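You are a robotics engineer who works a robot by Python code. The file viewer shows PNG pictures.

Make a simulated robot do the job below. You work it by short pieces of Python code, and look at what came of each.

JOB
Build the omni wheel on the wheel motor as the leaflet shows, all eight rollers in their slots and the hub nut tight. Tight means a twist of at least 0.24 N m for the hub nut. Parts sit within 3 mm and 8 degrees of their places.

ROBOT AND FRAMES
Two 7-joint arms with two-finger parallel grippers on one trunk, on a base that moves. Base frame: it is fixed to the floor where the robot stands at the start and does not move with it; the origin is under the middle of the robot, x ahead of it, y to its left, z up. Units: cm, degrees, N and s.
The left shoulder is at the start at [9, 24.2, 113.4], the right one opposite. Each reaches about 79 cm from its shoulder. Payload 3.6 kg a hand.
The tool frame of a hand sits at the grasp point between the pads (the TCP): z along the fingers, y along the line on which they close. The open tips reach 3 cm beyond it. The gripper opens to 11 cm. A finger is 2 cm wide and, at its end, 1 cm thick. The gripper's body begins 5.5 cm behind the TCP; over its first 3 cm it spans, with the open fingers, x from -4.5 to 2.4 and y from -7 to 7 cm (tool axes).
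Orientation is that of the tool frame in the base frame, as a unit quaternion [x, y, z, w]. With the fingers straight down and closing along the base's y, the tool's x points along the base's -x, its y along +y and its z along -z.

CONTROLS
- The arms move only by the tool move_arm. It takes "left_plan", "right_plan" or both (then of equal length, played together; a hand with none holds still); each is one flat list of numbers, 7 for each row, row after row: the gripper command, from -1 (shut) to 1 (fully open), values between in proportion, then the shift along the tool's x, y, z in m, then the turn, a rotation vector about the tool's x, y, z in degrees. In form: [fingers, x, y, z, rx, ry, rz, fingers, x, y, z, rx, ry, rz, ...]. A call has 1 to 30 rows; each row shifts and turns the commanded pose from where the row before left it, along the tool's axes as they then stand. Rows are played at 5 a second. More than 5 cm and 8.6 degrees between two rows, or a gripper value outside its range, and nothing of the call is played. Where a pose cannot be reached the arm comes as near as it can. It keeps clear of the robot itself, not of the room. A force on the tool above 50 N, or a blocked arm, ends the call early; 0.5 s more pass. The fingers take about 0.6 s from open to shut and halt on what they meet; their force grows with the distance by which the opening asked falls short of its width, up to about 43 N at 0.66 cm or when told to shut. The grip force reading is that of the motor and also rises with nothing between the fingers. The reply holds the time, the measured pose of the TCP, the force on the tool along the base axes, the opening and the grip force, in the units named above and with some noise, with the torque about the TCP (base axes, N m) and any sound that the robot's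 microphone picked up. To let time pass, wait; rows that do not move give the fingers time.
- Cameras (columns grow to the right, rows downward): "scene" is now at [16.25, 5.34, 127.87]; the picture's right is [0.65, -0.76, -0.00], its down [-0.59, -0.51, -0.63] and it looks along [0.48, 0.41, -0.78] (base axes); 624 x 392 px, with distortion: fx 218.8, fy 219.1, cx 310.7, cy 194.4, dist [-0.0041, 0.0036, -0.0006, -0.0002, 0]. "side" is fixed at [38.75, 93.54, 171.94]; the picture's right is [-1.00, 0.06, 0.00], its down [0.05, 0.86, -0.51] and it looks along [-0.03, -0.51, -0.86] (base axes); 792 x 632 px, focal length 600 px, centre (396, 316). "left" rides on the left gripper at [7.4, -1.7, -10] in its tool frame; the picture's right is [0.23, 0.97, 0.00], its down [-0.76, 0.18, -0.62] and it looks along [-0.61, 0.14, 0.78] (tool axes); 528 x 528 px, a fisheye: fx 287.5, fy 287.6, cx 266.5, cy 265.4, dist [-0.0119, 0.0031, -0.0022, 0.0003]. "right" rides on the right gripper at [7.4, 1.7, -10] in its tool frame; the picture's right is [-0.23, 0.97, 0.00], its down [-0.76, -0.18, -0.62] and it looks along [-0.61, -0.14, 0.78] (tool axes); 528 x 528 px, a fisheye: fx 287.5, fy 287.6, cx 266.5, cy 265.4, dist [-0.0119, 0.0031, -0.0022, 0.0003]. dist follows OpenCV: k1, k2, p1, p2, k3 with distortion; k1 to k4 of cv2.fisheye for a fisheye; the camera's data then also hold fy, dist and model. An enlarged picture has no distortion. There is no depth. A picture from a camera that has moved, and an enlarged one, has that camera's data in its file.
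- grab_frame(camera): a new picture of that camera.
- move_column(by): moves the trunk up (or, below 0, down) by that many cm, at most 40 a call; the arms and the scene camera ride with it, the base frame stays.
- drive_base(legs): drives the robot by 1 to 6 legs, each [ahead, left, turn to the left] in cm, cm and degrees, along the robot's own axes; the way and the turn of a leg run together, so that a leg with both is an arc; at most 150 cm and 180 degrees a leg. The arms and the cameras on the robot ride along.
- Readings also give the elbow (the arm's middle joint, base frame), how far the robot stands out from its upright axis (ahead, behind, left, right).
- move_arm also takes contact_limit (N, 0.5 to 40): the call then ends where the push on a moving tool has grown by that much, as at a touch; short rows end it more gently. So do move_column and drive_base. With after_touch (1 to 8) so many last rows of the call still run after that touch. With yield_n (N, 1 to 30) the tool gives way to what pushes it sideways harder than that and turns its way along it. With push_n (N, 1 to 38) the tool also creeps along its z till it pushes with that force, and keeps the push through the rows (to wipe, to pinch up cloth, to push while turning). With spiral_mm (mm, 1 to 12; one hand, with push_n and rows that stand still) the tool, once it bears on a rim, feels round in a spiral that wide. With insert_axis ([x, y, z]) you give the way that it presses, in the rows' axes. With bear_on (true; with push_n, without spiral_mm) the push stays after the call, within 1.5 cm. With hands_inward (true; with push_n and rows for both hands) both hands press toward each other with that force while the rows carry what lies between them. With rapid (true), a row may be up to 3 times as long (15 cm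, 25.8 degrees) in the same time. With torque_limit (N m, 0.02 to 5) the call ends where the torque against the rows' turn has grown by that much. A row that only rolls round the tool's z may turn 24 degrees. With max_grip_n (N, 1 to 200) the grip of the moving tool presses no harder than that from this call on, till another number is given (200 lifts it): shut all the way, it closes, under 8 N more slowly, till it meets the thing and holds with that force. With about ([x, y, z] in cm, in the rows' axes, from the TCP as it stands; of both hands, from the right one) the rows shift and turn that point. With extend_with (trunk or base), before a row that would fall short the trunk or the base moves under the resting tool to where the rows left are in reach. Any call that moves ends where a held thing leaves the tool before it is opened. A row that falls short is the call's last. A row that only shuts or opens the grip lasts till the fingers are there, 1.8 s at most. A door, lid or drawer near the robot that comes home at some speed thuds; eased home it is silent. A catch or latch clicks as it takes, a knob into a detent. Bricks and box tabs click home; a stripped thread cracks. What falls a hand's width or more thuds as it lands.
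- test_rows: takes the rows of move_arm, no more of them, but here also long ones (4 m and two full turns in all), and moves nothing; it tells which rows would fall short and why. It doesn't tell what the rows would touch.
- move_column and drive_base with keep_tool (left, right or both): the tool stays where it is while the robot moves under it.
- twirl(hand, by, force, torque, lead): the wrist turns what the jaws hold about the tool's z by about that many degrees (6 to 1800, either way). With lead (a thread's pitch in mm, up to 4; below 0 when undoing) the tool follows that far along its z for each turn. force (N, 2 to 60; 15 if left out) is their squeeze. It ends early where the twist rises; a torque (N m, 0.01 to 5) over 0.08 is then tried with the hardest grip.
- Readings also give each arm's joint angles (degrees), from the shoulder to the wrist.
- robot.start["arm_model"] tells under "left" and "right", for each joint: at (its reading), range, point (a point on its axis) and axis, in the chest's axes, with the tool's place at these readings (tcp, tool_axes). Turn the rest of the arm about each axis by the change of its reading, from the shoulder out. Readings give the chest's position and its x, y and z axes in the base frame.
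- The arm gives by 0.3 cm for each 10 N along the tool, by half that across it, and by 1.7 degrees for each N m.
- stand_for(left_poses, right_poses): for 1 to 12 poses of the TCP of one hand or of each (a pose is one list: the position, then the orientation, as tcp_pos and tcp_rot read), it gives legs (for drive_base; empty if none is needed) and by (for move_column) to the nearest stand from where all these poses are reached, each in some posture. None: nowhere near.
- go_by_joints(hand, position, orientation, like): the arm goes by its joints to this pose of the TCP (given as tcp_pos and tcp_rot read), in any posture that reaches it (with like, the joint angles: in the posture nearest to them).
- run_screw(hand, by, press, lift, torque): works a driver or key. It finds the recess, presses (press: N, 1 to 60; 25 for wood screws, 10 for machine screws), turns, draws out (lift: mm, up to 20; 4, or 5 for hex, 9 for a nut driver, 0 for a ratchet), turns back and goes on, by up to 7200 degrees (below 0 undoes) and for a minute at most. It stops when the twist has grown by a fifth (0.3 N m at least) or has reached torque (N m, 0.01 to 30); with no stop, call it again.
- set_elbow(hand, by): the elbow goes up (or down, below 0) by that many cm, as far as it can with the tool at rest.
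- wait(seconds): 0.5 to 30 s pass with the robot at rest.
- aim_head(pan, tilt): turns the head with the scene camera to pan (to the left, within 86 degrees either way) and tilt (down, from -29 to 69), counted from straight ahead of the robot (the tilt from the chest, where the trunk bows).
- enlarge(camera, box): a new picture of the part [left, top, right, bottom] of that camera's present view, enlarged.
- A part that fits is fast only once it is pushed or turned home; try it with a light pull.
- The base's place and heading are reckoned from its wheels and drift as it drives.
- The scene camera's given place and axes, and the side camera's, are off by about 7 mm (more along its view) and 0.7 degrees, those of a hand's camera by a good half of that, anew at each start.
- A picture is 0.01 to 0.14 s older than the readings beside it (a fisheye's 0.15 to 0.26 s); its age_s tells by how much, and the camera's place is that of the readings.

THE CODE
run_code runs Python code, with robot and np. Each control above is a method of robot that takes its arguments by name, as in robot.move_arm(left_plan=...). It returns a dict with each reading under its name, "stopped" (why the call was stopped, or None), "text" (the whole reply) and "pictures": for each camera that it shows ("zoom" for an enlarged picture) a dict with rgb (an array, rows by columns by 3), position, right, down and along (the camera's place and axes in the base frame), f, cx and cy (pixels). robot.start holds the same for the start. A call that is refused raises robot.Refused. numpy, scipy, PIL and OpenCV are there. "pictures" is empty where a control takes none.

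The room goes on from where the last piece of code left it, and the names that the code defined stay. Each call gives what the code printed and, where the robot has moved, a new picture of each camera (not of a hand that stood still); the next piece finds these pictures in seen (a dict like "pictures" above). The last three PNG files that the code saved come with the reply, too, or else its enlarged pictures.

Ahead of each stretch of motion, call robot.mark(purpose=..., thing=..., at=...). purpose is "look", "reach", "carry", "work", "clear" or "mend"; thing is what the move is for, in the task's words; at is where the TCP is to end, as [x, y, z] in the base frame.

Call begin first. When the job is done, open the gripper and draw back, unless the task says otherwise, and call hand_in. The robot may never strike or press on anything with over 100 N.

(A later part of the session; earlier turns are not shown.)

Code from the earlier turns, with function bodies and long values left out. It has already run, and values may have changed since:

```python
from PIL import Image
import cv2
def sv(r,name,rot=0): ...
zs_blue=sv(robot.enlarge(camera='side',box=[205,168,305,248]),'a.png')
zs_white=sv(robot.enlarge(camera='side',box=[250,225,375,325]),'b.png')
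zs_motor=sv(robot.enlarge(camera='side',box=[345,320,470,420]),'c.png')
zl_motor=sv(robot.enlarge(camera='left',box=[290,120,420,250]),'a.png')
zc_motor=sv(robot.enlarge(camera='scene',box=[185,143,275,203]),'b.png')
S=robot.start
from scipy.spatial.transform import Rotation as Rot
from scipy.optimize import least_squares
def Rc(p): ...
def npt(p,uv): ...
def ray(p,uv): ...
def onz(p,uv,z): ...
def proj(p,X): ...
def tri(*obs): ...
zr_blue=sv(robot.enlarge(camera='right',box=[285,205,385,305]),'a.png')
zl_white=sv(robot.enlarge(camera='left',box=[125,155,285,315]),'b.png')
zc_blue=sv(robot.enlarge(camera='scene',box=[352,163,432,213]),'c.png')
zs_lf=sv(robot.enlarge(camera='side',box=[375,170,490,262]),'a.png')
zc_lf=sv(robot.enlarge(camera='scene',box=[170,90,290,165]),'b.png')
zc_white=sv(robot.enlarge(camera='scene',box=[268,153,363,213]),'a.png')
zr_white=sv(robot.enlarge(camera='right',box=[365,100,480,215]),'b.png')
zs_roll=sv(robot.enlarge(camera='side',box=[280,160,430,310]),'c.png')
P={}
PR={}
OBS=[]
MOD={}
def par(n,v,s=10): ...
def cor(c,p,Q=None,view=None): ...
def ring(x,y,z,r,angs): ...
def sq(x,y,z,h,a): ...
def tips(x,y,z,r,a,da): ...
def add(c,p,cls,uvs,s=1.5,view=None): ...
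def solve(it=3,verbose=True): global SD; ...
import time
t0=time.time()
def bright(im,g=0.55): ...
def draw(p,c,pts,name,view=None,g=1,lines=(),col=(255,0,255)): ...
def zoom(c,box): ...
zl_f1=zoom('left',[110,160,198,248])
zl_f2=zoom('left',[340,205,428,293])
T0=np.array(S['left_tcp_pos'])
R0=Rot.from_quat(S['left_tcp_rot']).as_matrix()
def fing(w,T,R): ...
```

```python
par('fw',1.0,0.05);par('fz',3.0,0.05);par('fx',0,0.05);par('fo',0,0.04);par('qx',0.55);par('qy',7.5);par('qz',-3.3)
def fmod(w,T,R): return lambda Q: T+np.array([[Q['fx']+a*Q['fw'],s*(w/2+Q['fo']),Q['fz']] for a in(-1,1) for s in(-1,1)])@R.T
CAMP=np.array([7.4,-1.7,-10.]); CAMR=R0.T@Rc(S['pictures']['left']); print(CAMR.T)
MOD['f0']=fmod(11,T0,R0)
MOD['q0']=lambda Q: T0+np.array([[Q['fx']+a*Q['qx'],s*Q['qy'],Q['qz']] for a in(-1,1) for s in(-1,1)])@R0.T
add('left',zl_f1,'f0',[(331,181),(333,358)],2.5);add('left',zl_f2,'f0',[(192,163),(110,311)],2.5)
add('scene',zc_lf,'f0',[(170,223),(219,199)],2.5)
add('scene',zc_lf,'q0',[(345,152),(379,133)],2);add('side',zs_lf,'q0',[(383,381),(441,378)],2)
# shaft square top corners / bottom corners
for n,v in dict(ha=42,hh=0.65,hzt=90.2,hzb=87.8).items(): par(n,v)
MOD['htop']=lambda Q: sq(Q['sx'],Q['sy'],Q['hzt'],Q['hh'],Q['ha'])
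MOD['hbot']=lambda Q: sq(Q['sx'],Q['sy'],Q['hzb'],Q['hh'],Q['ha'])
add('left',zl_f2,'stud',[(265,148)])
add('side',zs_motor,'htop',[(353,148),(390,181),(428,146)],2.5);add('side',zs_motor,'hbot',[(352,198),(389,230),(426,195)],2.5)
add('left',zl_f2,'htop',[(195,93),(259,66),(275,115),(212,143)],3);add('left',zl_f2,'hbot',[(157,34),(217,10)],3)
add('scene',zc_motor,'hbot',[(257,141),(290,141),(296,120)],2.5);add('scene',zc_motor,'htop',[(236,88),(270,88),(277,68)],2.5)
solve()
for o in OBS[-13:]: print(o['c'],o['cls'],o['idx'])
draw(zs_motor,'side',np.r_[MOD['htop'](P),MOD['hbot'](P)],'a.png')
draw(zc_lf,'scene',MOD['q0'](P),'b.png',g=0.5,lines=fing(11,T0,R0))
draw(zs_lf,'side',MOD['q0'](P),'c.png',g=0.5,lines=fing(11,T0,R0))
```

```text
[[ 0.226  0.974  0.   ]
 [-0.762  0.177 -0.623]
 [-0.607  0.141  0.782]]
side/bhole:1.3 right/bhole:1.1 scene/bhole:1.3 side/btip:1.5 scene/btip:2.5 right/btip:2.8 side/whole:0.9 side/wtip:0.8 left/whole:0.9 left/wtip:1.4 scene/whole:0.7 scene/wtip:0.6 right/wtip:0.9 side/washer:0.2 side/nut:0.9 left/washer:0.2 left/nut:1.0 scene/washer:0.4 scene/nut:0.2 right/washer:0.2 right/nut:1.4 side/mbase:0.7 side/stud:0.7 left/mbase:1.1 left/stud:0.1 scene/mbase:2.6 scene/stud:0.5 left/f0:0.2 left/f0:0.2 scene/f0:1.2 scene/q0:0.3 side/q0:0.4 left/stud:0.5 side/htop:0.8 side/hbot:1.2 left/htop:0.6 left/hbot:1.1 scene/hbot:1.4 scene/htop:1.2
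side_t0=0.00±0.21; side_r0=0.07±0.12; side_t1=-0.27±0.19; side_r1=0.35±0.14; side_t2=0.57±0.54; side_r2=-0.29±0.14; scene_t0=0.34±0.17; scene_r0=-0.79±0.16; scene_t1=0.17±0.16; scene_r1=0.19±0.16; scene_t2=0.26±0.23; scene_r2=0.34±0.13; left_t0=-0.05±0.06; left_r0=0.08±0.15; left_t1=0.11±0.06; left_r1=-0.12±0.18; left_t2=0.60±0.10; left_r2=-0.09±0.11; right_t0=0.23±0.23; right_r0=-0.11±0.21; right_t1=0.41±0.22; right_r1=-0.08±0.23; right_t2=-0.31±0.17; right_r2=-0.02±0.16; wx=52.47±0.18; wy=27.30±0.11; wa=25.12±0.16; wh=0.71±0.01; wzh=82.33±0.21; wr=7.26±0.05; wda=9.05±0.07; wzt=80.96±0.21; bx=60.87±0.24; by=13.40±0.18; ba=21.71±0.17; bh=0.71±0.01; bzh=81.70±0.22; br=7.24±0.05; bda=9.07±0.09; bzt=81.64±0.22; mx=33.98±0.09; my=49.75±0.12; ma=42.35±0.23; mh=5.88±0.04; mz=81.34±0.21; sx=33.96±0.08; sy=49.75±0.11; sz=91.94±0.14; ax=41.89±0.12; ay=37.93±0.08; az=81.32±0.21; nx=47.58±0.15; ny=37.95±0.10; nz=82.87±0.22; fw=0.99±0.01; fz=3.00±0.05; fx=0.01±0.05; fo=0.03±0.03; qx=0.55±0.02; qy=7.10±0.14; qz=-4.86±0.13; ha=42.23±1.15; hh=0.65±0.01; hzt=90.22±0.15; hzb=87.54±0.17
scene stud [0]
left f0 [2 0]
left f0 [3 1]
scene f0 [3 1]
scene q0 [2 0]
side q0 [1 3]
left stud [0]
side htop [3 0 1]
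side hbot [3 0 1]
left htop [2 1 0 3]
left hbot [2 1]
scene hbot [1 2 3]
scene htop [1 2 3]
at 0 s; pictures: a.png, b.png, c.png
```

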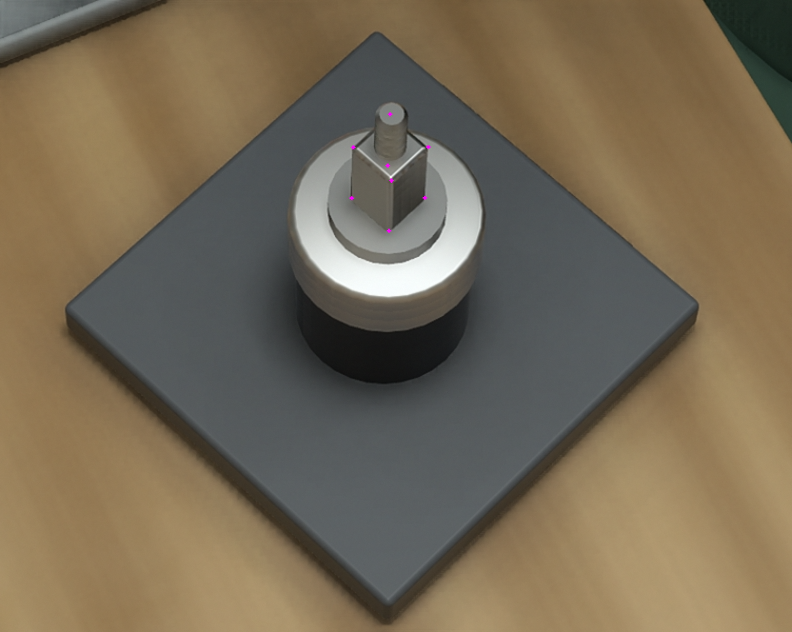

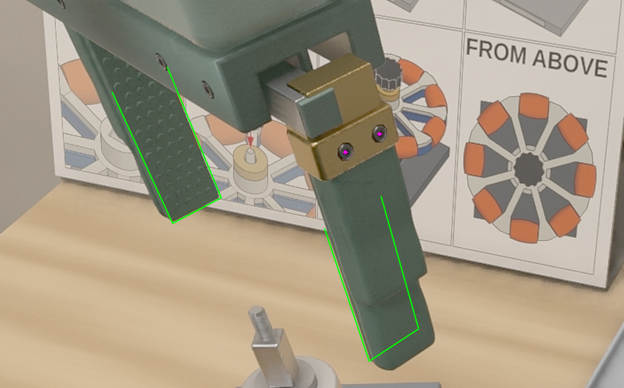

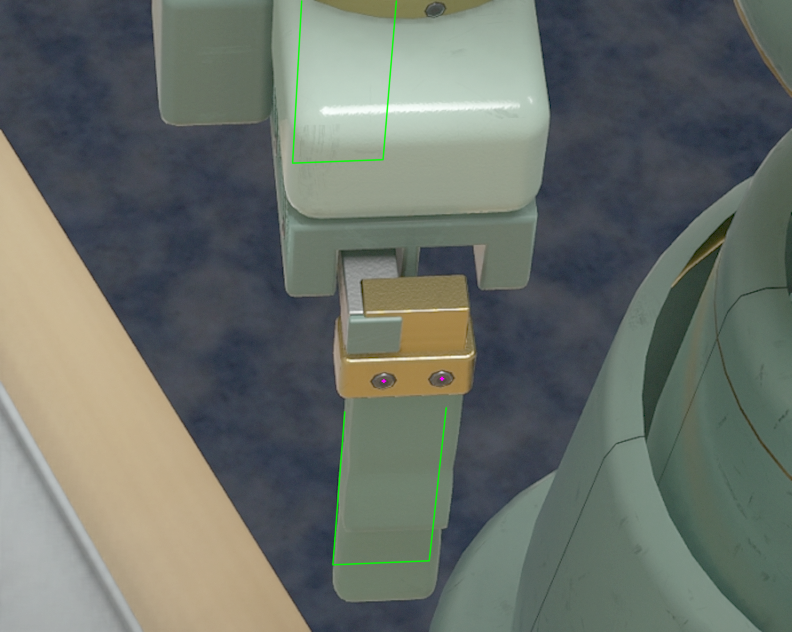

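```python
par('tz',80.5)
MOD['bbot']=lambda Q: tips(Q['bx'],Q['by'],Q['tz'],Q['br'],Q['ba'],Q['bda'])
add('side',zs_blue,'bbot',[(433,557),(334,558),(114,373),(213,520),(567,510),(696,357),(653,196),(636,457)],2)
solve(2,False);print('tray',P['tz'],P['bzt'],P['bzh'])
q=cor('side',zs_blue)
def loc(X,x,y,a):
    d=X[:2]-[x,y]; r=np.hypot(*d); ang=(np.degrees(np.arctan2(d[1],d[0]))-a+22.5)%45-22.5
    return np.array([r*np.cos(np.radians(ang)),r*np.sin(np.radians(ang)),r])
for u in [(349,505),(381,517),(412,507),(403,468),(371,468),(333,522),(422,522),(654,272),(667,293),(653,316),(679,263),(677,324),(153,287),(148,332),(135,312),(129,279),(121,341),(320,303),(481,301),(250,300),(250,324)]:
    print(u,loc(onz(q,u,P['bzt']),P['bx'],P['by'],P['ba']))
zs_r1=zoom('side',[285,160,385,240]);zs_r2=zoom('side',[320,225,420,305]);zr_r=zoom('right',[262,135,392,230])
draw(zs_r1,'side',[],'a.png');draw(zs_r2,'side',[],'b.png');draw(zr_r,'right',[],'c.png')
print(tri((cor('side',zs_roll),(462,573)),(cor('left',zl_white),(403,165))),tri((cor('side',zs_roll),(553,538)),(cor('left',zl_white),(383,68)),(cor('scene',zc_white),(38,333))))
```

```text
tray 80.62949231829312 81.64059668162325 81.69386653359417
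(349, 505) [6.14  1.719 6.376]
(381, 517) [ 6.225 -2.543  6.725]
(412, 507) [ 6.243 -1.772  6.49 ]
(403, 468) [ 5.011 -1.594  5.258]
(371, 468) [4.939 1.694 5.222]
(333, 522) [6.737 1.598 6.924]
(422, 522) [ 6.778 -1.698  6.988]
(654, 272) [ 6.005 -1.659  6.23 ]
(667, 293) [ 6.067 -2.437  6.538]
(653, 316) [6.007 1.773 6.263]
(679, 263) [ 6.668 -1.64   6.867]
(677, 324) [6.671 1.746 6.895]
(153, 287) [5.965 1.696 6.202]
(148, 332) [ 5.947 -1.669  6.177]
(135, 312) [ 6.053 -2.422  6.52 ]
(129, 279) [6.645 1.673 6.853]
(121, 341) [ 6.632 -1.666  6.838]
(320, 303) [1.864 0.718 1.998]
(481, 301) [1.824 0.728 1.964]
(250, 300) [3.525 1.234 3.735]
(250, 324) [ 3.596 -0.877  3.701]
(array([39.228, 35.376, 81.751]), array([0.032, 0.032])) (array([35.292, 33.835, 81.761]), array([0.016, 0.01 , 0.007]))
at 0 s; pictures: a.png, b.png, c.png
```

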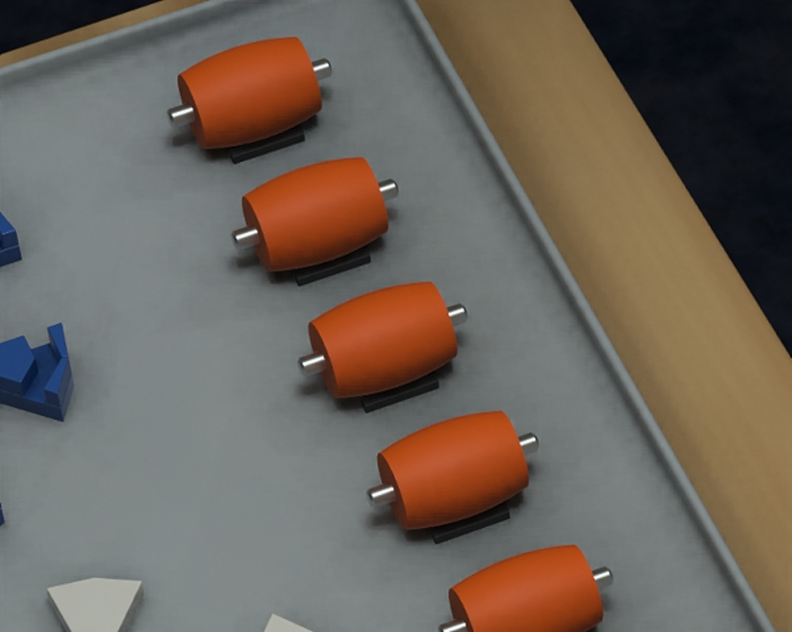

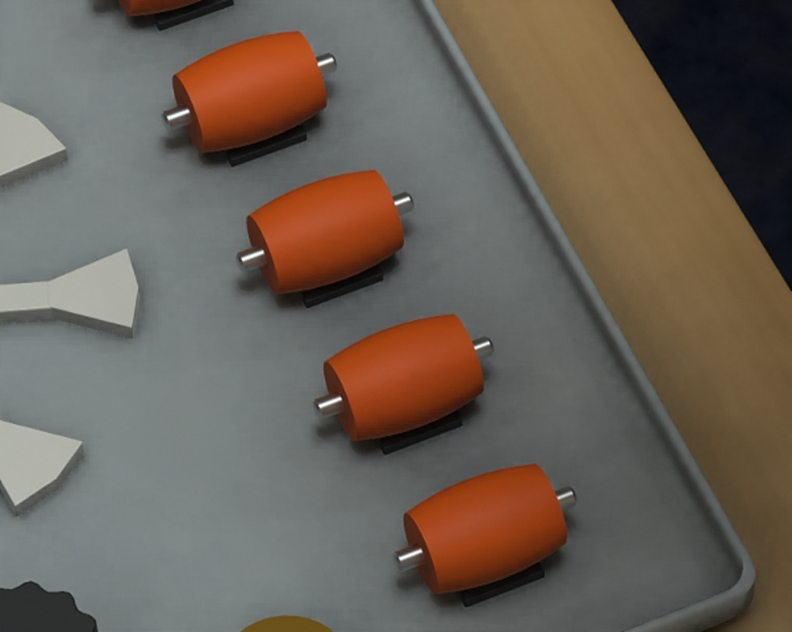

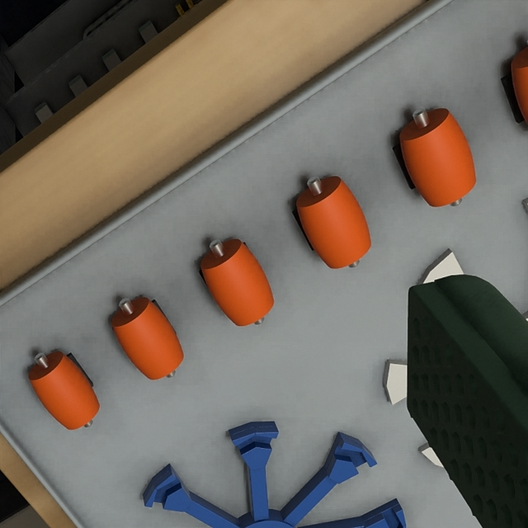

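```python
RU={8:(zs_r1,[(171,117),(329,67)]),7:(zs_r1,[(236,238),(396,187)]),6:(zs_r1,[(302,365),(465,312)]),5:(zs_r1,[(371,496),(536,441)]),
    4:(zs_r2,[(167,119),(334,61)]),3:(zs_r2,[(240,260),(411,201)]),2:(zs_r2,[(317,407),(491,345)]),1:(zs_r2,[(398,560),(574,495)])}
def roller(k):
    p,u=RU[k];q=cor('side',p);a,b=[onz(q,x,P['tz']+1.13) for x in u];d=a-b
    return (a+b)/2,np.degrees(np.arctan2(d[1],d[0])),np.linalg.norm(d)
for k in range(1,9): print(k,roller(k))
RD=np.diag([-1.,1,-1])
def RY(y): return Rot.from_euler('z',y,degrees=True).as_matrix()@RD
def yaw_of(qt): 
    M=Rot.from_quat(qt).as_matrix()@RD.T; return np.degrees(np.arctan2(M[1,0],M[0,0]))
def G(w): return float(np.clip(w/5.5-1,-1,1))
CMD={'left':np.array([30.42,36.55,105.98,0,11.]),'right':np.array([34.36,5.92,114.5,0,11.])}
def path(start,wps,vmax=4.0,acc=1.3,rnd=4.0,n=None):
    W=[np.array(start,float)]+[np.array(w,float) for w in wps]
    met=lambda d: max(np.linalg.norm(d[:3]),abs(d[3])*vmax/7.5,1e-6)
    D=[W[0]]
    for i in range(1,len(W)-1):
        a,b=W[i-1]-W[i],W[i+1]-W[i];r=rnd[i-1] if hasattr(rnd,'__len__') else rnd
        ra,rb=r if hasattr(r,'__len__') else (r,r)
        A=W[i]+a*min(ra/met(a),1 if i==1 else .5);B=W[i]+b*min(rb/met(b),1 if i==len(W)-2 else .5)
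        for t in np.linspace(0,1,15): D.append((1-t)**2*A+2*t*(1-t)*W[i]+t*t*B)
    D.append(W[-1]);D=np.array(D);s=np.r_[0,np.cumsum([met(d) for d in np.diff(D,axis=0)])]
    prof=lambda m: np.minimum(vmax,acc*np.minimum(np.arange(m)+.6,m-np.arange(m)-.4))
    if n is None:
        n=1
        while prof(n).sum()<s[-1]: n+=1
    c=np.cumsum(prof(n));c=c/c[-1]*s[-1]
    return np.array([np.interp(c,s,D[:,j]) for j in range(5)]).T
def rows(start,pts):
    out=[];c=np.array(start,float)
    for p in pts:
        d=RY(c[3]).T@(p[:3]-c[:3])/100
        out+= [G(p[4]),*map(float,d),0.,0.,float(-(p[3]-c[3]))];c=p
    return out
tp=[[60.87,13.4,88.5,21.7,9.6],[60.87,13.4,83.8,21.7,9.6],[60.87,13.4,96,21.7,9.6],[34,49.75,97,42.3,7],[34,49.75,90.7,42.3,7],[48.8,5.4,92,21.4,4],[48.8,5.4,84,21.4,4]]
for k in range(8):
    th=42.3+45*k;ps=(th-90+70)%180-70
    tp.append([34+6.35*np.cos(np.radians(th)),49.75+6.35*np.sin(np.radians(th)),90.5,ps,3])
r=robot.test_rows(left_plan=rows(CMD['left'],np.array(tp)));print(r['text'])
```

```text
1 (array([37.254, 34.608, 81.759]), np.float64(20.858491382228596), np.float64(4.330167236336604))
2 (array([38.954, 30.357, 81.759]), np.float64(20.61944967000037), np.float64(4.339975997928748))
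3 (array([40.645, 26.113, 81.759]), np.float64(20.44458997036085), np.float64(4.3254012441483445))
4 (array([42.321, 21.857, 81.759]), np.float64(21.085472412776877), np.float64(4.308131069727784))
5 (array([44.028, 17.612, 81.759]), np.float64(20.697567270894144), np.float64(4.308298821166516))
6 (array([45.713, 13.374, 81.759]), np.float64(20.6460526856459), np.float64(4.317407328048661))
7 (array([47.397,  9.116, 81.759]), np.float64(20.69277551197609), np.float64(4.301373942476496))
8 (array([49.102,  4.897, 81.759]), np.float64(21.001571592631322), np.float64(4.3167065620479095))
every row is in reach
at 0 s; pictures: scene, side
```

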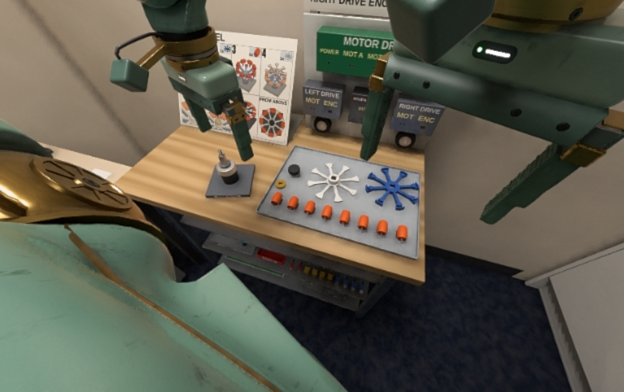

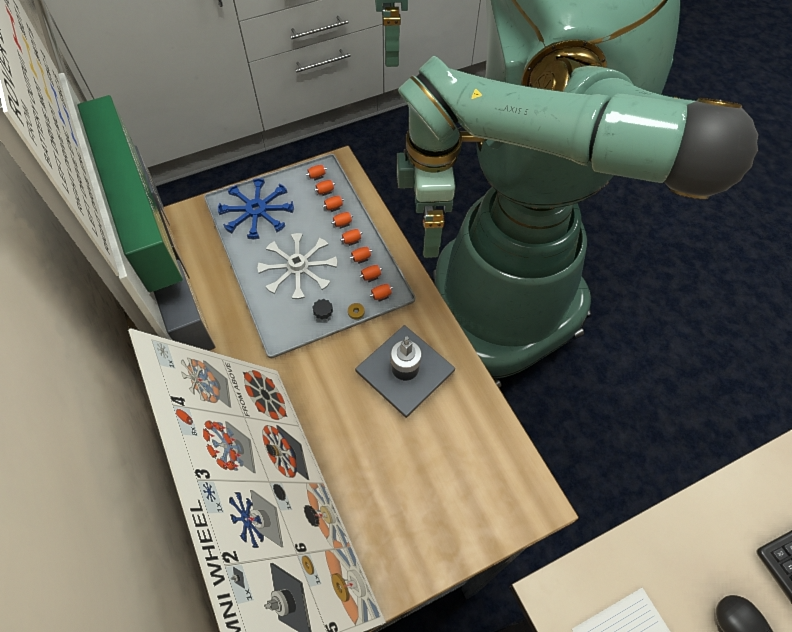

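```python
qs=cor('side',S['pictures']['side']);qc=cor('scene',S['pictures']['scene'])
u=np.array([np.cos(np.radians(21.7)),np.sin(np.radians(21.7)),0])
for n,a,b in [('green top',(163,259),(317,32)),('green bot',(181,278),(317,70)),('leaf top',(129,329),(297,38)),('leaf bot',(279,371),(287,146))]:
    X,e=tri((qs,a),(qc,b));print(n,X,e,'depth',X@u)
print('blue depth',np.array([P['bx'],P['by'],0])@u,'motor',np.array([P['sx'],P['sy'],0])@u)
L=path(CMD['left'],[[56,17,99,18,9.8],[P['bx'],P['by'],87,21.7,9.6]],rnd=10)
Rr=path(CMD['right'],[[33,-22,112,0,11]],n=10);Rr=np.r_[Rr,np.repeat(Rr[-1:],len(L)-len(Rr),0)]
print(L);print(robot.test_rows(left_plan=rows(CMD['left'],L),right_plan=rows(CMD['right'],Rr))['text'])
```

```text
green top [ 65.731  45.768 109.822] [0.77 0.77] depth 77.99483432754295
green bot [ 65.249  44.308 102.279] [0.085 0.085] depth 77.00806474601245
leaf top [ 69.002  54.767 106.739] [0.055 0.055] depth 84.36171511183846
leaf bot [55.175 48.586 80.484] [0.148 0.148] depth 69.2293235330443
blue depth 61.51362222699117 motor 49.93692932615842
[[ 30.983  36.119 105.826   0.397  10.974]
 [ 32.486  34.971 105.416   1.454  10.903]
 [ 34.928  33.105 104.75    3.172  10.789]
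 [ 37.818  30.896 103.961   5.205  10.653]
 [ 40.707  28.688 103.173   7.239  10.517]
 [ 43.597  26.479 102.384   9.272  10.382]
 [ 46.486  24.271 101.596  11.306  10.246]
 [ 49.368  22.069 100.764  13.335  10.111]
 [ 52.138  19.958  99.464  15.297   9.983]
 [ 54.678  18.03   97.559  17.115   9.867]
 [ 56.882  16.367  95.075  18.713   9.769]
 [ 58.687  15.014  92.122  20.045   9.691]
 [ 59.912  14.104  89.375  20.968   9.64 ]
 [ 60.614  13.585  87.648  21.5     9.611]
 [ 60.877  13.39   87.     21.7     9.6  ]]
left hand would fall short: row 11, 12, 13, 14, 15 (row 11: joint 1, 2 at its end (1 is at the shoulder); short by 2.4 cm and 1.0 degrees; another posture of the arm reaches the last pose; with extend_with the robot looks for a place from which the rows are in reach)
at 0 s; pictures: scene, side
```

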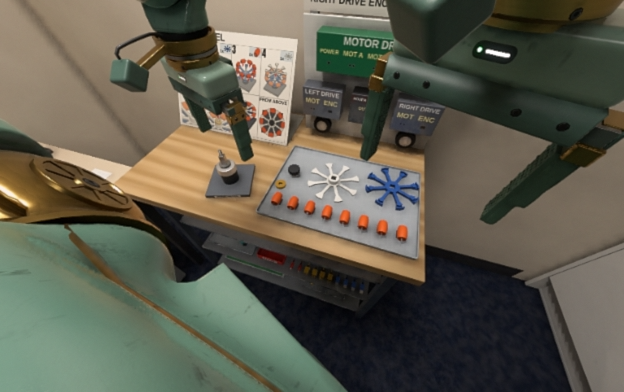

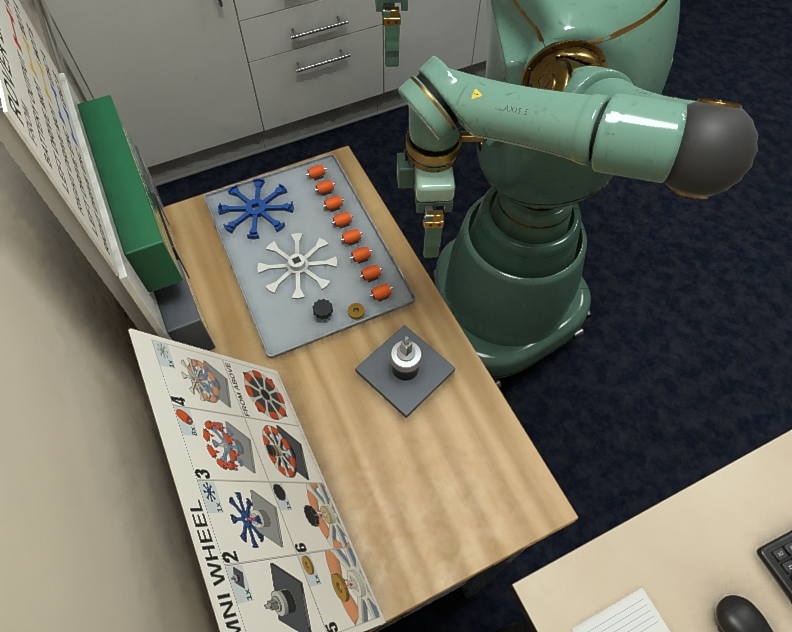

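```python
AM=S['arm_model']['left'];CP=np.array(S['chest position']);CA=np.array(S['chest axes']).T
def fk(q,am=AM,cp=None,ca=None):
    cp=CP if cp is None else cp; ca=CA if ca is None else ca
    R=np.eye(3);t=np.zeros(3);pts=[]
    for i in range(7):
        p=np.array(am['point'][i]);a=np.array(am['axis'][i]);a=a/np.linalg.norm(a);pts.append(R@p+t)
        Ri=Rot.from_rotvec(a*np.radians(q[i]-am['at'][i])).as_matrix();t=t+R@(p-Ri@p);R=R@Ri
    return cp+ca@(R@am['tcp']+t),ca@R@np.array(am['tool_axes']).T,cp+np.array(pts)@ca.T
print(fk(AM['at']))
lo,hi=np.array(AM['range']).T
def ik(T,yaw,ez,q0):
    def f(q):
        p,R,pts=fk(q);return np.r_[p-T,30*Rot.from_matrix(R@RY(yaw).T).as_rotvec(),0.05*(pts[3][2]-ez),1e-4*(q-q0)]
    s=least_squares(f,q0,bounds=(lo,hi));return s.x.round(0),np.abs(s.fun[:6]).max().round(2),fk(s.x)[2][3].round(0)
for T,y in [([60.9,13.4,83.8],21.7),([49,5,84],21),([37,34.6,84],21),([34,49.75,97],42),([29,45,90],-48),([29,54,90],42)]:
    for ez in (95,105,113,122):
        print(T,ez,*ik(np.array(T),y,ez,np.array([40,60,-10,100,130,-90,60.])))
for name,w in [('straight',[[P['bx'],P['by'],87,21.7,9.6]]),('low',[[42,30,93,8,10.4],[P['bx'],P['by'],87,21.7,9.6]])]:
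    L=path(CMD['left'],w,rnd=10);Rr=path(CMD['right'],[[33,-22,112,0,11]],n=10);Rr=np.r_[Rr,np.repeat(Rr[-1:],len(L)-len(Rr),0)]
    print(name,robot.test_rows(left_plan=rows(CMD['left'],L),right_plan=rows(CMD['right'],Rr))['text'])
```

```text
(array([ 30.279,  36.439, 105.951]), array([[-1.,  0.,  0.],
       [ 0.,  1.,  0.],
       [-0.,  0., -1.]]), array([[  8.957,  17.27 , 113.378],
       [  8.957,  24.08 , 113.376],
       [  7.069,  31.941, 118.084],
       [  5.482,  50.583, 129.734],
       [ 14.565,  47.323, 129.212],
       [ 30.277,  36.443, 124.957],
       [ 30.282,  36.442, 119.45 ]]))
[60.9, 13.4, 83.8] 95 [  60.   -3.  -17.   64.   69. -145.   97.] 0.0 [34. 21. 95.]
[60.9, 13.4, 83.8] 105 [  84.   19.  -79.   64.  107. -106.   99.] 0.0 [ 38.  31. 105.]
[60.9, 13.4, 83.8] 113 [ 103.   16. -116.   64.  127.  -80.   89.] 0.0 [ 40.  30. 113.]
[60.9, 13.4, 83.8] 122 [ 115.    5. -147.   64.  153.  -61.   72.] 0.01 [ 40.  25. 119.]
[49, 5, 84] 95 [  62.   12.  -57.   93.  106. -142.  138.] 0.0 [34. 28. 95.]
[49, 5, 84] 105 [  85.   20.  -88.   93.  108. -106.  128.] 0.0 [ 38.  32. 105.]
[49, 5, 84] 113 [ 102.   17. -111.   93.  114.  -83.  121.] 0.0 [ 40.  31. 113.]
[49, 5, 84] 122 [ 121.    4. -137.   93.  129.  -54.  105.] 0.0 [ 39.  24. 122.]
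[37, 34.6, 84] 95 [  16.   54.   -8.  128.  113. -140.  112.] 0.0 [13. 49. 95.]
[37, 34.6, 84] 105 [  36.   74.  -39.  128.  104. -107.  102.] 0.0 [ 15.  54. 105.]
[37, 34.6, 84] 113 [ 108.   78. -120.  128.  101.  -84.   97.] 0.0 [ 18.  54. 113.]
[37, 34.6, 84] 122 [ 131.   72. -147.  128.  100.  -74.   95.] 0.01 [ 20.  53. 117.]
[34, 49.75, 97] 95 [ 170.  110. -139.  118.  146. -153.  122.] 0.03 [  8.  54. 104.]
[34, 49.75, 97] 105 [ 167.  109. -137.  118.  143. -149.  119.] 0.0 [  8.  54. 105.]
[34, 49.75, 97] 113 [ 108.  101.  -90.  118.  131. -118.   99.] 0.0 [  6.  55. 113.]
[34, 49.75, 97] 122 [ 44. 110. -41. 118. 129. -92.  84.] 0.0 [  6.  54. 122.]
[29, 45, 90] 95 [ 166.  128. -140.  133.  143. -164.   43.] 0.0 [ 3. 50. 96.]
[29, 45, 90] 105 [ 141.  115. -128.  133.  120. -123.   17.] 0.0 [  2.  53. 105.]
[29, 45, 90] 113 [101. 108. -99. 133. 114. -99.   8.] 0.0 [  2.  55. 113.]
[29, 45, 90] 122 [ 47. 112. -58. 133. 111. -74.  -1.] 0.0 [  5.  54. 122.]
[29, 54, 90] 95 [ 166.  128. -132.  117.  138. -164.  113.] 0.0 [ 3. 50. 97.]
[29, 54, 90] 105 [ 138.  117. -121.  117.  120. -123.   89.] 0.0 [  0.  53. 105.]
[29, 54, 90] 113 [101. 111. -98. 117. 117. -99.  79.] 0.0 [  0.  54. 113.]
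[29, 54, 90] 122 [ 52. 114. -66. 117. 118. -74.  68.] 0.0 [  3.  54. 122.]
straight left hand would fall short: row 11, 12, 13, 14 (row 11: joint 1, 2 at its end (1 is at the shoulder); short by 2.8 cm and 1.0 degrees; another posture of the arm reaches the last pose; with extend_with the robot looks for a place from which the rows are in reach)
low left hand would fall short: row 11, 12, 13, 14 (row 11: joint 1, 2 at its end (1 is at the shoulder); short by 2.5 cm and 1.0 degrees; another posture of the arm reaches the last pose; with extend_with the robot looks for a place from which the rows are in reach)
at 0 s; pictures: scene, side
```

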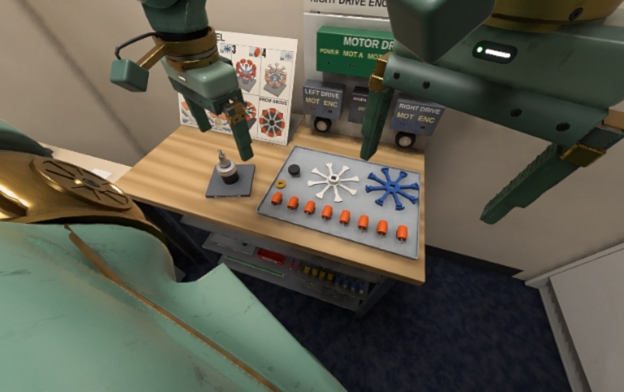

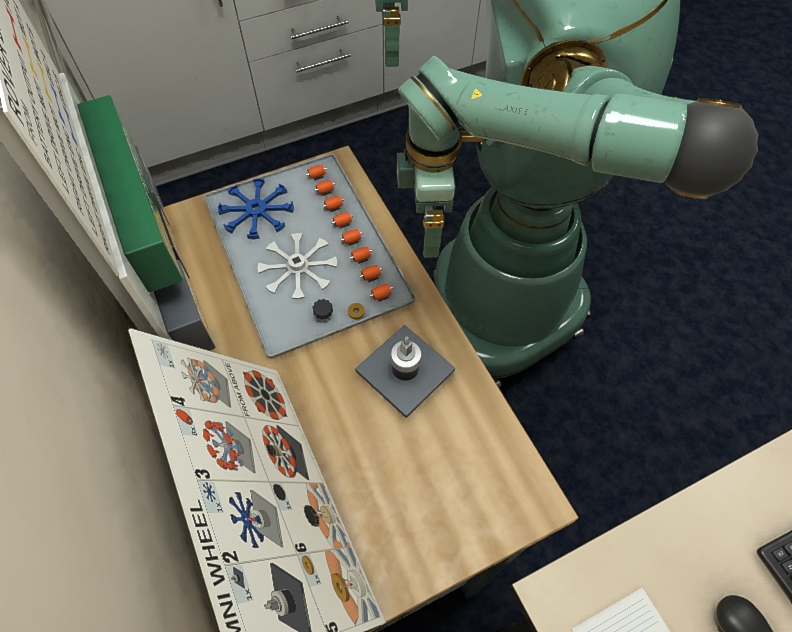

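```python
v=np.array([-u[1],u[0],0])
for n,px,z in [('table fr',(347,147),80.4),('table fl',(577,519),80.4),('cab1',(265,128),10),('cab2',(490,60),10),('cab3',(150,168),10),('desk',(515,583),75),('desk2',(790,432),75),('base1',(495,378),8),('base2',(585,320),8),('base3',(440,250),8),('base4',(590,285),8)]:
    X=onz(qs,px,z);print(n,X,'u',round(X@u,1),'v',round(X@v,1),'r',round(np.hypot(*X[:2]),1))
Rr=path(CMD['right'],[[37,-24,110,0,11]])
print(robot.test_rows(right_plan=rows(CMD['right'],Rr))['text'])
B=np.array([7.0,-13.5,0]);h=23;Rh=Rot.from_euler('z',h,degrees=True).as_matrix()
for T,y in [([60.9,13.4,83.8],21.7),([49,5,84],21),([37,34.6,84],21),([34,49.75,97],42),([29,45,90],-48),([38.7,54,90],-48),([29,54,90],42),([28,50,90],87),([28,50,90],-93)]:
    for ez in (103,113):
        print(T,ez,*ik(Rh.T@(np.array(T)-B)+[-.27,0,0],y-h,ez,np.array([80,40,-80,100,110,-90,60.])))
```

```text
table fr [42.891 -3.223 80.4  ] u 38.7 v -18.9 r 43.0
table fl [10.217 75.137 80.4  ] u 37.3 v 66.0 r 75.8
cab1 [ 77.391 -89.298  10.   ] u 38.9 v -111.6 r 118.2
cab2 [ -14.709 -125.808   10.   ] u -60.2 v -111.5 r 126.7
cab3 [118.146 -70.332  10.   ] u 83.8 v -109.0 r 137.5
desk [19.672 82.665 75.   ] u 48.8 v 69.5 r 85.0
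desk2 [-30.479  61.991  75.   ] u -5.4 v 68.9 r 69.1
base1 [ 3.496 19.122  8.   ] u 10.3 v 16.5 r 19.4
base2 [-27.875   0.627   8.   ] u -25.7 v 10.9 r 27.9
base3 [ 15.438 -29.234   8.   ] u 3.5 v -32.9 r 33.1
base4 [-32.426 -12.467   8.   ] u -34.7 v 0.4 r 34.7
every row is in reach
[60.9, 13.4, 83.8] 103 [  80.    4.  -70.   55.   99. -113.   83.] 0.0 [ 39.  23. 103.]
[60.9, 13.4, 83.8] 113 [ 103.    2. -119.   55.  132.  -80.   71.] 0.0 [ 40.  22. 113.]
[49, 5, 84] 103 [  81.   14.  -85.   95.  107. -112.  115.] 0.0 [ 38.  29. 103.]
[49, 5, 84] 113 [ 102.   11. -110.   95.  113.  -83.  106.] 0.0 [ 40.  27. 113.]
[37, 34.6, 84] 103 [  60.   61.  -57.  109.  107. -112.   77.] 0.0 [ 23.  50. 103.]
[37, 34.6, 84] 113 [ 104.   63. -113.  109.  108.  -83.   70.] 0.0 [ 26.  51. 113.]
[34, 49.75, 97] 103 [  58.   58.  -20.   89.  140. -164.  105.] 0.0 [ 23.  50. 104.]
[34, 49.75, 97] 113 [  97.   73.  -80.   89.  129. -118.   75.] 0.0 [ 21.  53. 113.]
[29, 45, 90] 103 [  30.   69.  -12.  108.  120. -131.   -2.] 0.0 [ 16.  53. 103.]
[29, 45, 90] 113 [102.  83. -98. 108. 118. -99. -16.] 0.0 [ 16.  55. 113.]
[38.7, 54, 90] 103 [  65.   51.  -32.   68.  107. -133.  -22.] 0.0 [ 27.  47. 103.]
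[38.7, 54, 90] 113 [102.  61. -99.  67. 124. -98. -35.] 0.0 [ 27.  50. 113.]
[29, 54, 90] 103 [  41.   66.  -15.   86.  115. -131.   70.] 0.0 [ 18.  52. 103.]
[29, 54, 90] 113 [101.  79. -98.  86. 121. -98.  56.] 0.0 [ 18.  54. 113.]
[28, 50, 90] 103 [  31.   68.   -9.   98.  118. -131.  122.] 0.0 [ 16.  53. 103.]
[28, 50, 90] 113 [102.  83. -98.  98. 119. -99. 109.] 0.0 [ 16.  55. 113.]
[28, 50, 90] 103 [  31.   68.   -9.   98.  118. -131.  -57.] 0.0 [ 16.  53. 103.]
[28, 50, 90] 113 [102.  83. -98.  98. 119. -99. -71.] 0.0 [ 16.  55. 113.]
at 0 s; pictures: scene, side
```

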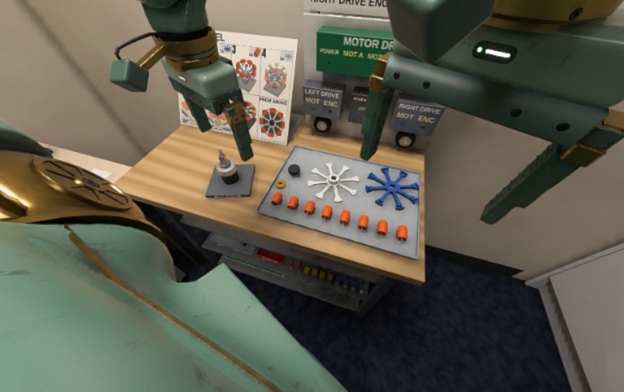

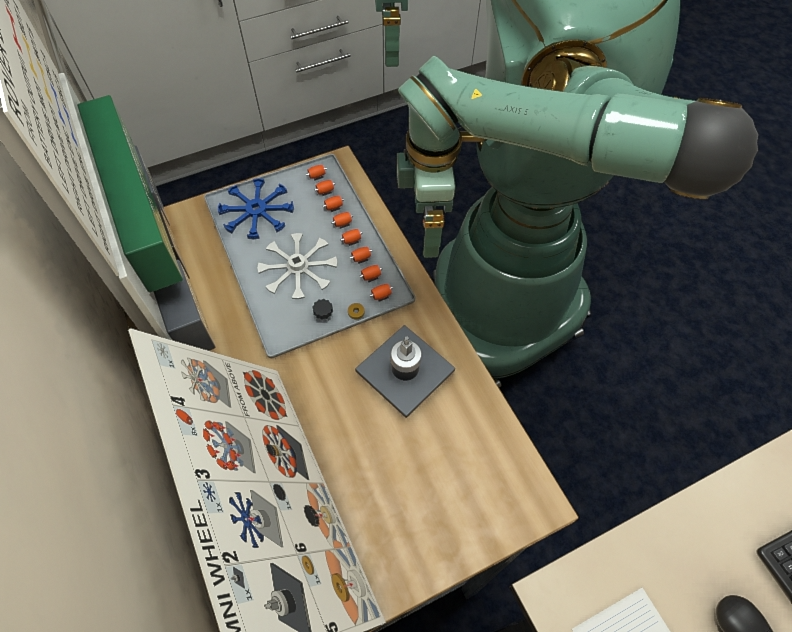

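```python
LOG=[]
def show(r):
    global last; last=r; LOG.append({k:v for k,v in r.items() if k!='pictures'})
    M=Rot.from_quat(r['left_tcp_rot']).as_matrix()
    print('t',r['t'],'stop:',r['stopped'],'| pos',r['left_tcp_pos'],'yaw %.2f'%yaw_of(r['left_tcp_rot']),'tilt',np.degrees(M[:2,2]).round(2),'F',r['left_contact_force'],'T',r['left_torque'],'w',r['left_gripper_width'],'gf',r['left_finger_force'],'q',r['left_joint angles'],r.get('sound',''))
    return r
robot.mark(purpose='clear',thing='right hand, out of the way of the tray',at=[37,-24,110])
r=show(robot.move_arm(right_plan=rows(CMD['right'],Rr)))
if not r['stopped']:
    robot.mark(purpose='reach',thing='blue wheel plate',at=[60.9,13.4,83.8])
    r=robot.drive_base(legs=[[5.5,-19.9,30]]);print(r['text']);show(r)
```

```text
t 2.7 stop: None | pos [30.36, 36.55, 106.08] yaw 0.00 tilt [0. 0.] F [0.7, 0.0, -0.1] T [0.01, -0.01, -0.04] w 11.0 gf 0.1 q [33.1, 122.9, -10.2, 137.6, 149.0, -92.5, 62.2] 
t: 4.9
left_tcp_pos: [18.8, 28.92, 105.98]
left_tcp_rot: [-0.254, 0.967, 0.0, 0.0]
left_contact_force: [-0.1, 0.2, 0.1]
left_torque: [0.02, 0.0, 0.0]
left_gripper_width: 11.0
left_finger_force: 0.0
left_joint angles: [33.1, 122.9, -10.2, 137.6, 149.0, -92.5, 62.2]
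left_elbow: [-9.66, 29.05, 130.05]
right_tcp_pos: [54.19, -20.47, 109.98]
right_tcp_rot: [-0.254, 0.967, 0.0, -0.001]
right_contact_force: [0.3, -0.5, -0.1]
right_torque: [-0.02, 0.01, 0.02]
right_gripper_width: 11.01
right_finger_force: 0.0
right_joint angles: [136.3, 59.1, -96.9, 127.1, -102.9, 120.9, -152.5]
right_elbow: [55.72, -48.9, 123.6]
trunk travel left (down, up): [-25.1, 51.2]
robot x, y, heading: [10.27, -17.71, 29.4]
stands out: [42.5, 30.9, 58.5, 55.9]
chest position: [16.41, -14.28, 113.76]
chest axes: [[0.8546, 0.4813, -0.1952], [-0.4906, 0.8714, 0.0004], [0.1703, 0.0954, 0.9808]]
head pan, tilt: [40.8, 50.8]
t 4.9 stop: None | pos [18.8, 28.92, 105.98] yaw 29.43 tilt [0. 0.] F [-0.1, 0.2, 0.1] T [0.02, 0.0, 0.0] w 11.0 gf 0.0 q [33.1, 122.9, -10.2, 137.6, 149.0, -92.5, 62.2]
at 5 s; pictures: scene, right, left, side
```

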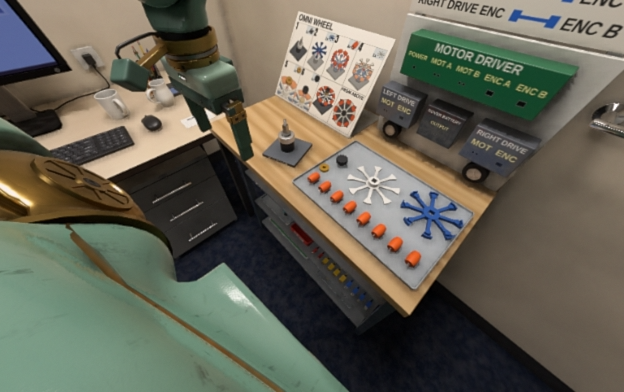

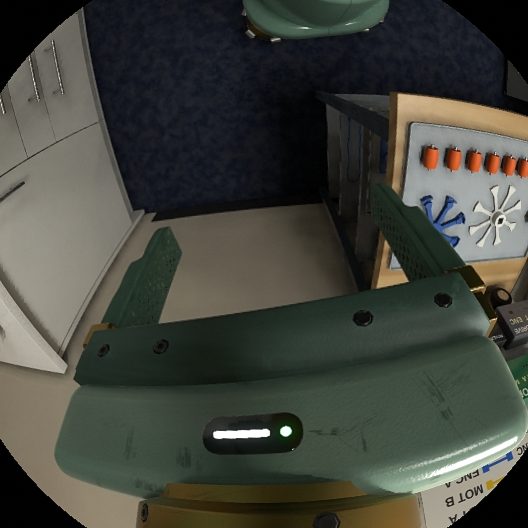

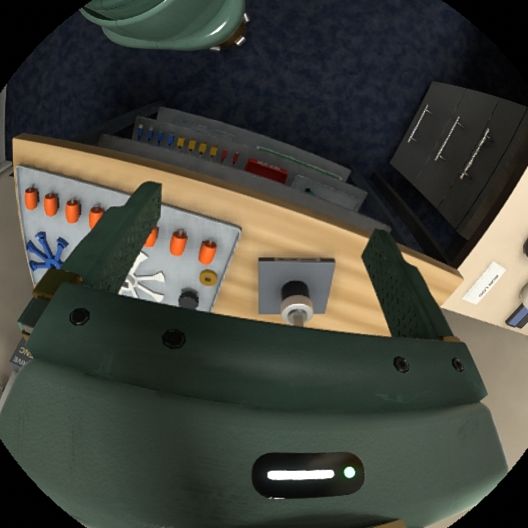

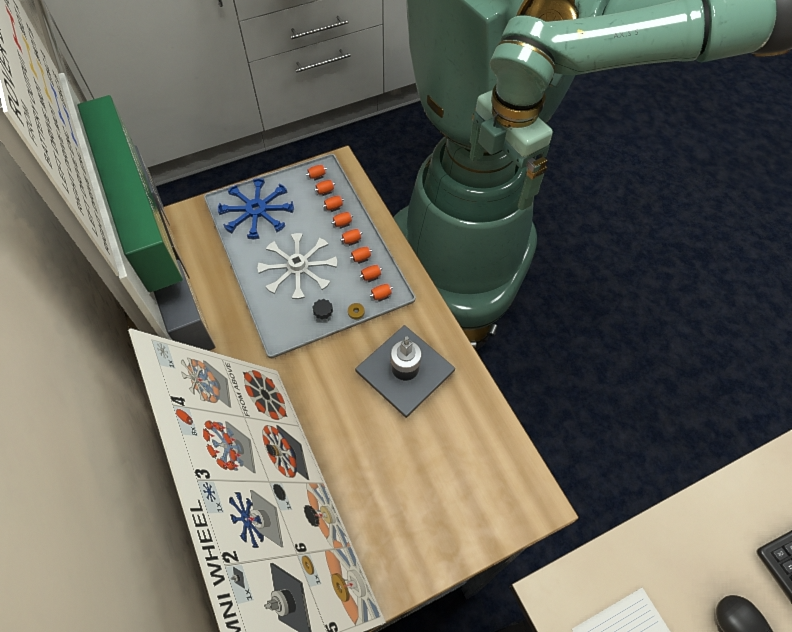

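```python
for o in OBS: o['p']['old']=True
par('ox',0,.5);par('oy',0,.5);par('oa',0,.8)
def OT(Q):
    R=Rot.from_euler('z',Q['oa'],degrees=True).as_matrix();c=np.array([10.,-17,0]);return R,c-R@c+[Q['ox'],Q['oy'],0]
cor0=cor
def cor(c,p,Q=None,view=None):
    Q=Q or P;q=cor0(c,p,Q,view)
    if c=='side' or p.get('old'):
        R,t=OT(Q);q['position']=R@q['position']+t
        for k in('right','down','along'): q[k]=R@q[k]
    return q
def oldm(f): return lambda Q: f(Q)@OT(Q)[0].T+OT(Q)[1]
MOD['f0']=oldm(MOD['f0']);MOD['q0']=oldm(MOD['q0'])
def zat(c,X,rad):
    p=robot.grab_frame(camera=c)['pictures'][c];q=cor(c,p);X=np.array(X,float)
    U=proj(q,np.r_[ring(*X,rad,np.arange(0,360,30))]);H,W=p['rgb'].shape[:2]
    a=np.maximum(U.min(0),0);b=np.minimum(U.max(0),[W,H]);return zoom(c,[a[0],a[1],b[0],b[1]])
print(seen['side']['position'],seen['left']['position'])
zc2_m=zat('scene',[34,49.7,85],10);zc2_w=zat('scene',[50,30,81],11);zl2_m=zoom('left',[190,215,345,335])
draw(zc2_m,'scene',[],'a.png');draw(zc2_w,'scene',[],'b.png');draw(zl2_m,'left',[],'c.png')
```

```text
[ 38.75  93.53 171.94] [ 13.24  23.98 116.14]
at 5 s; pictures: a.png, b.png, c.png
```

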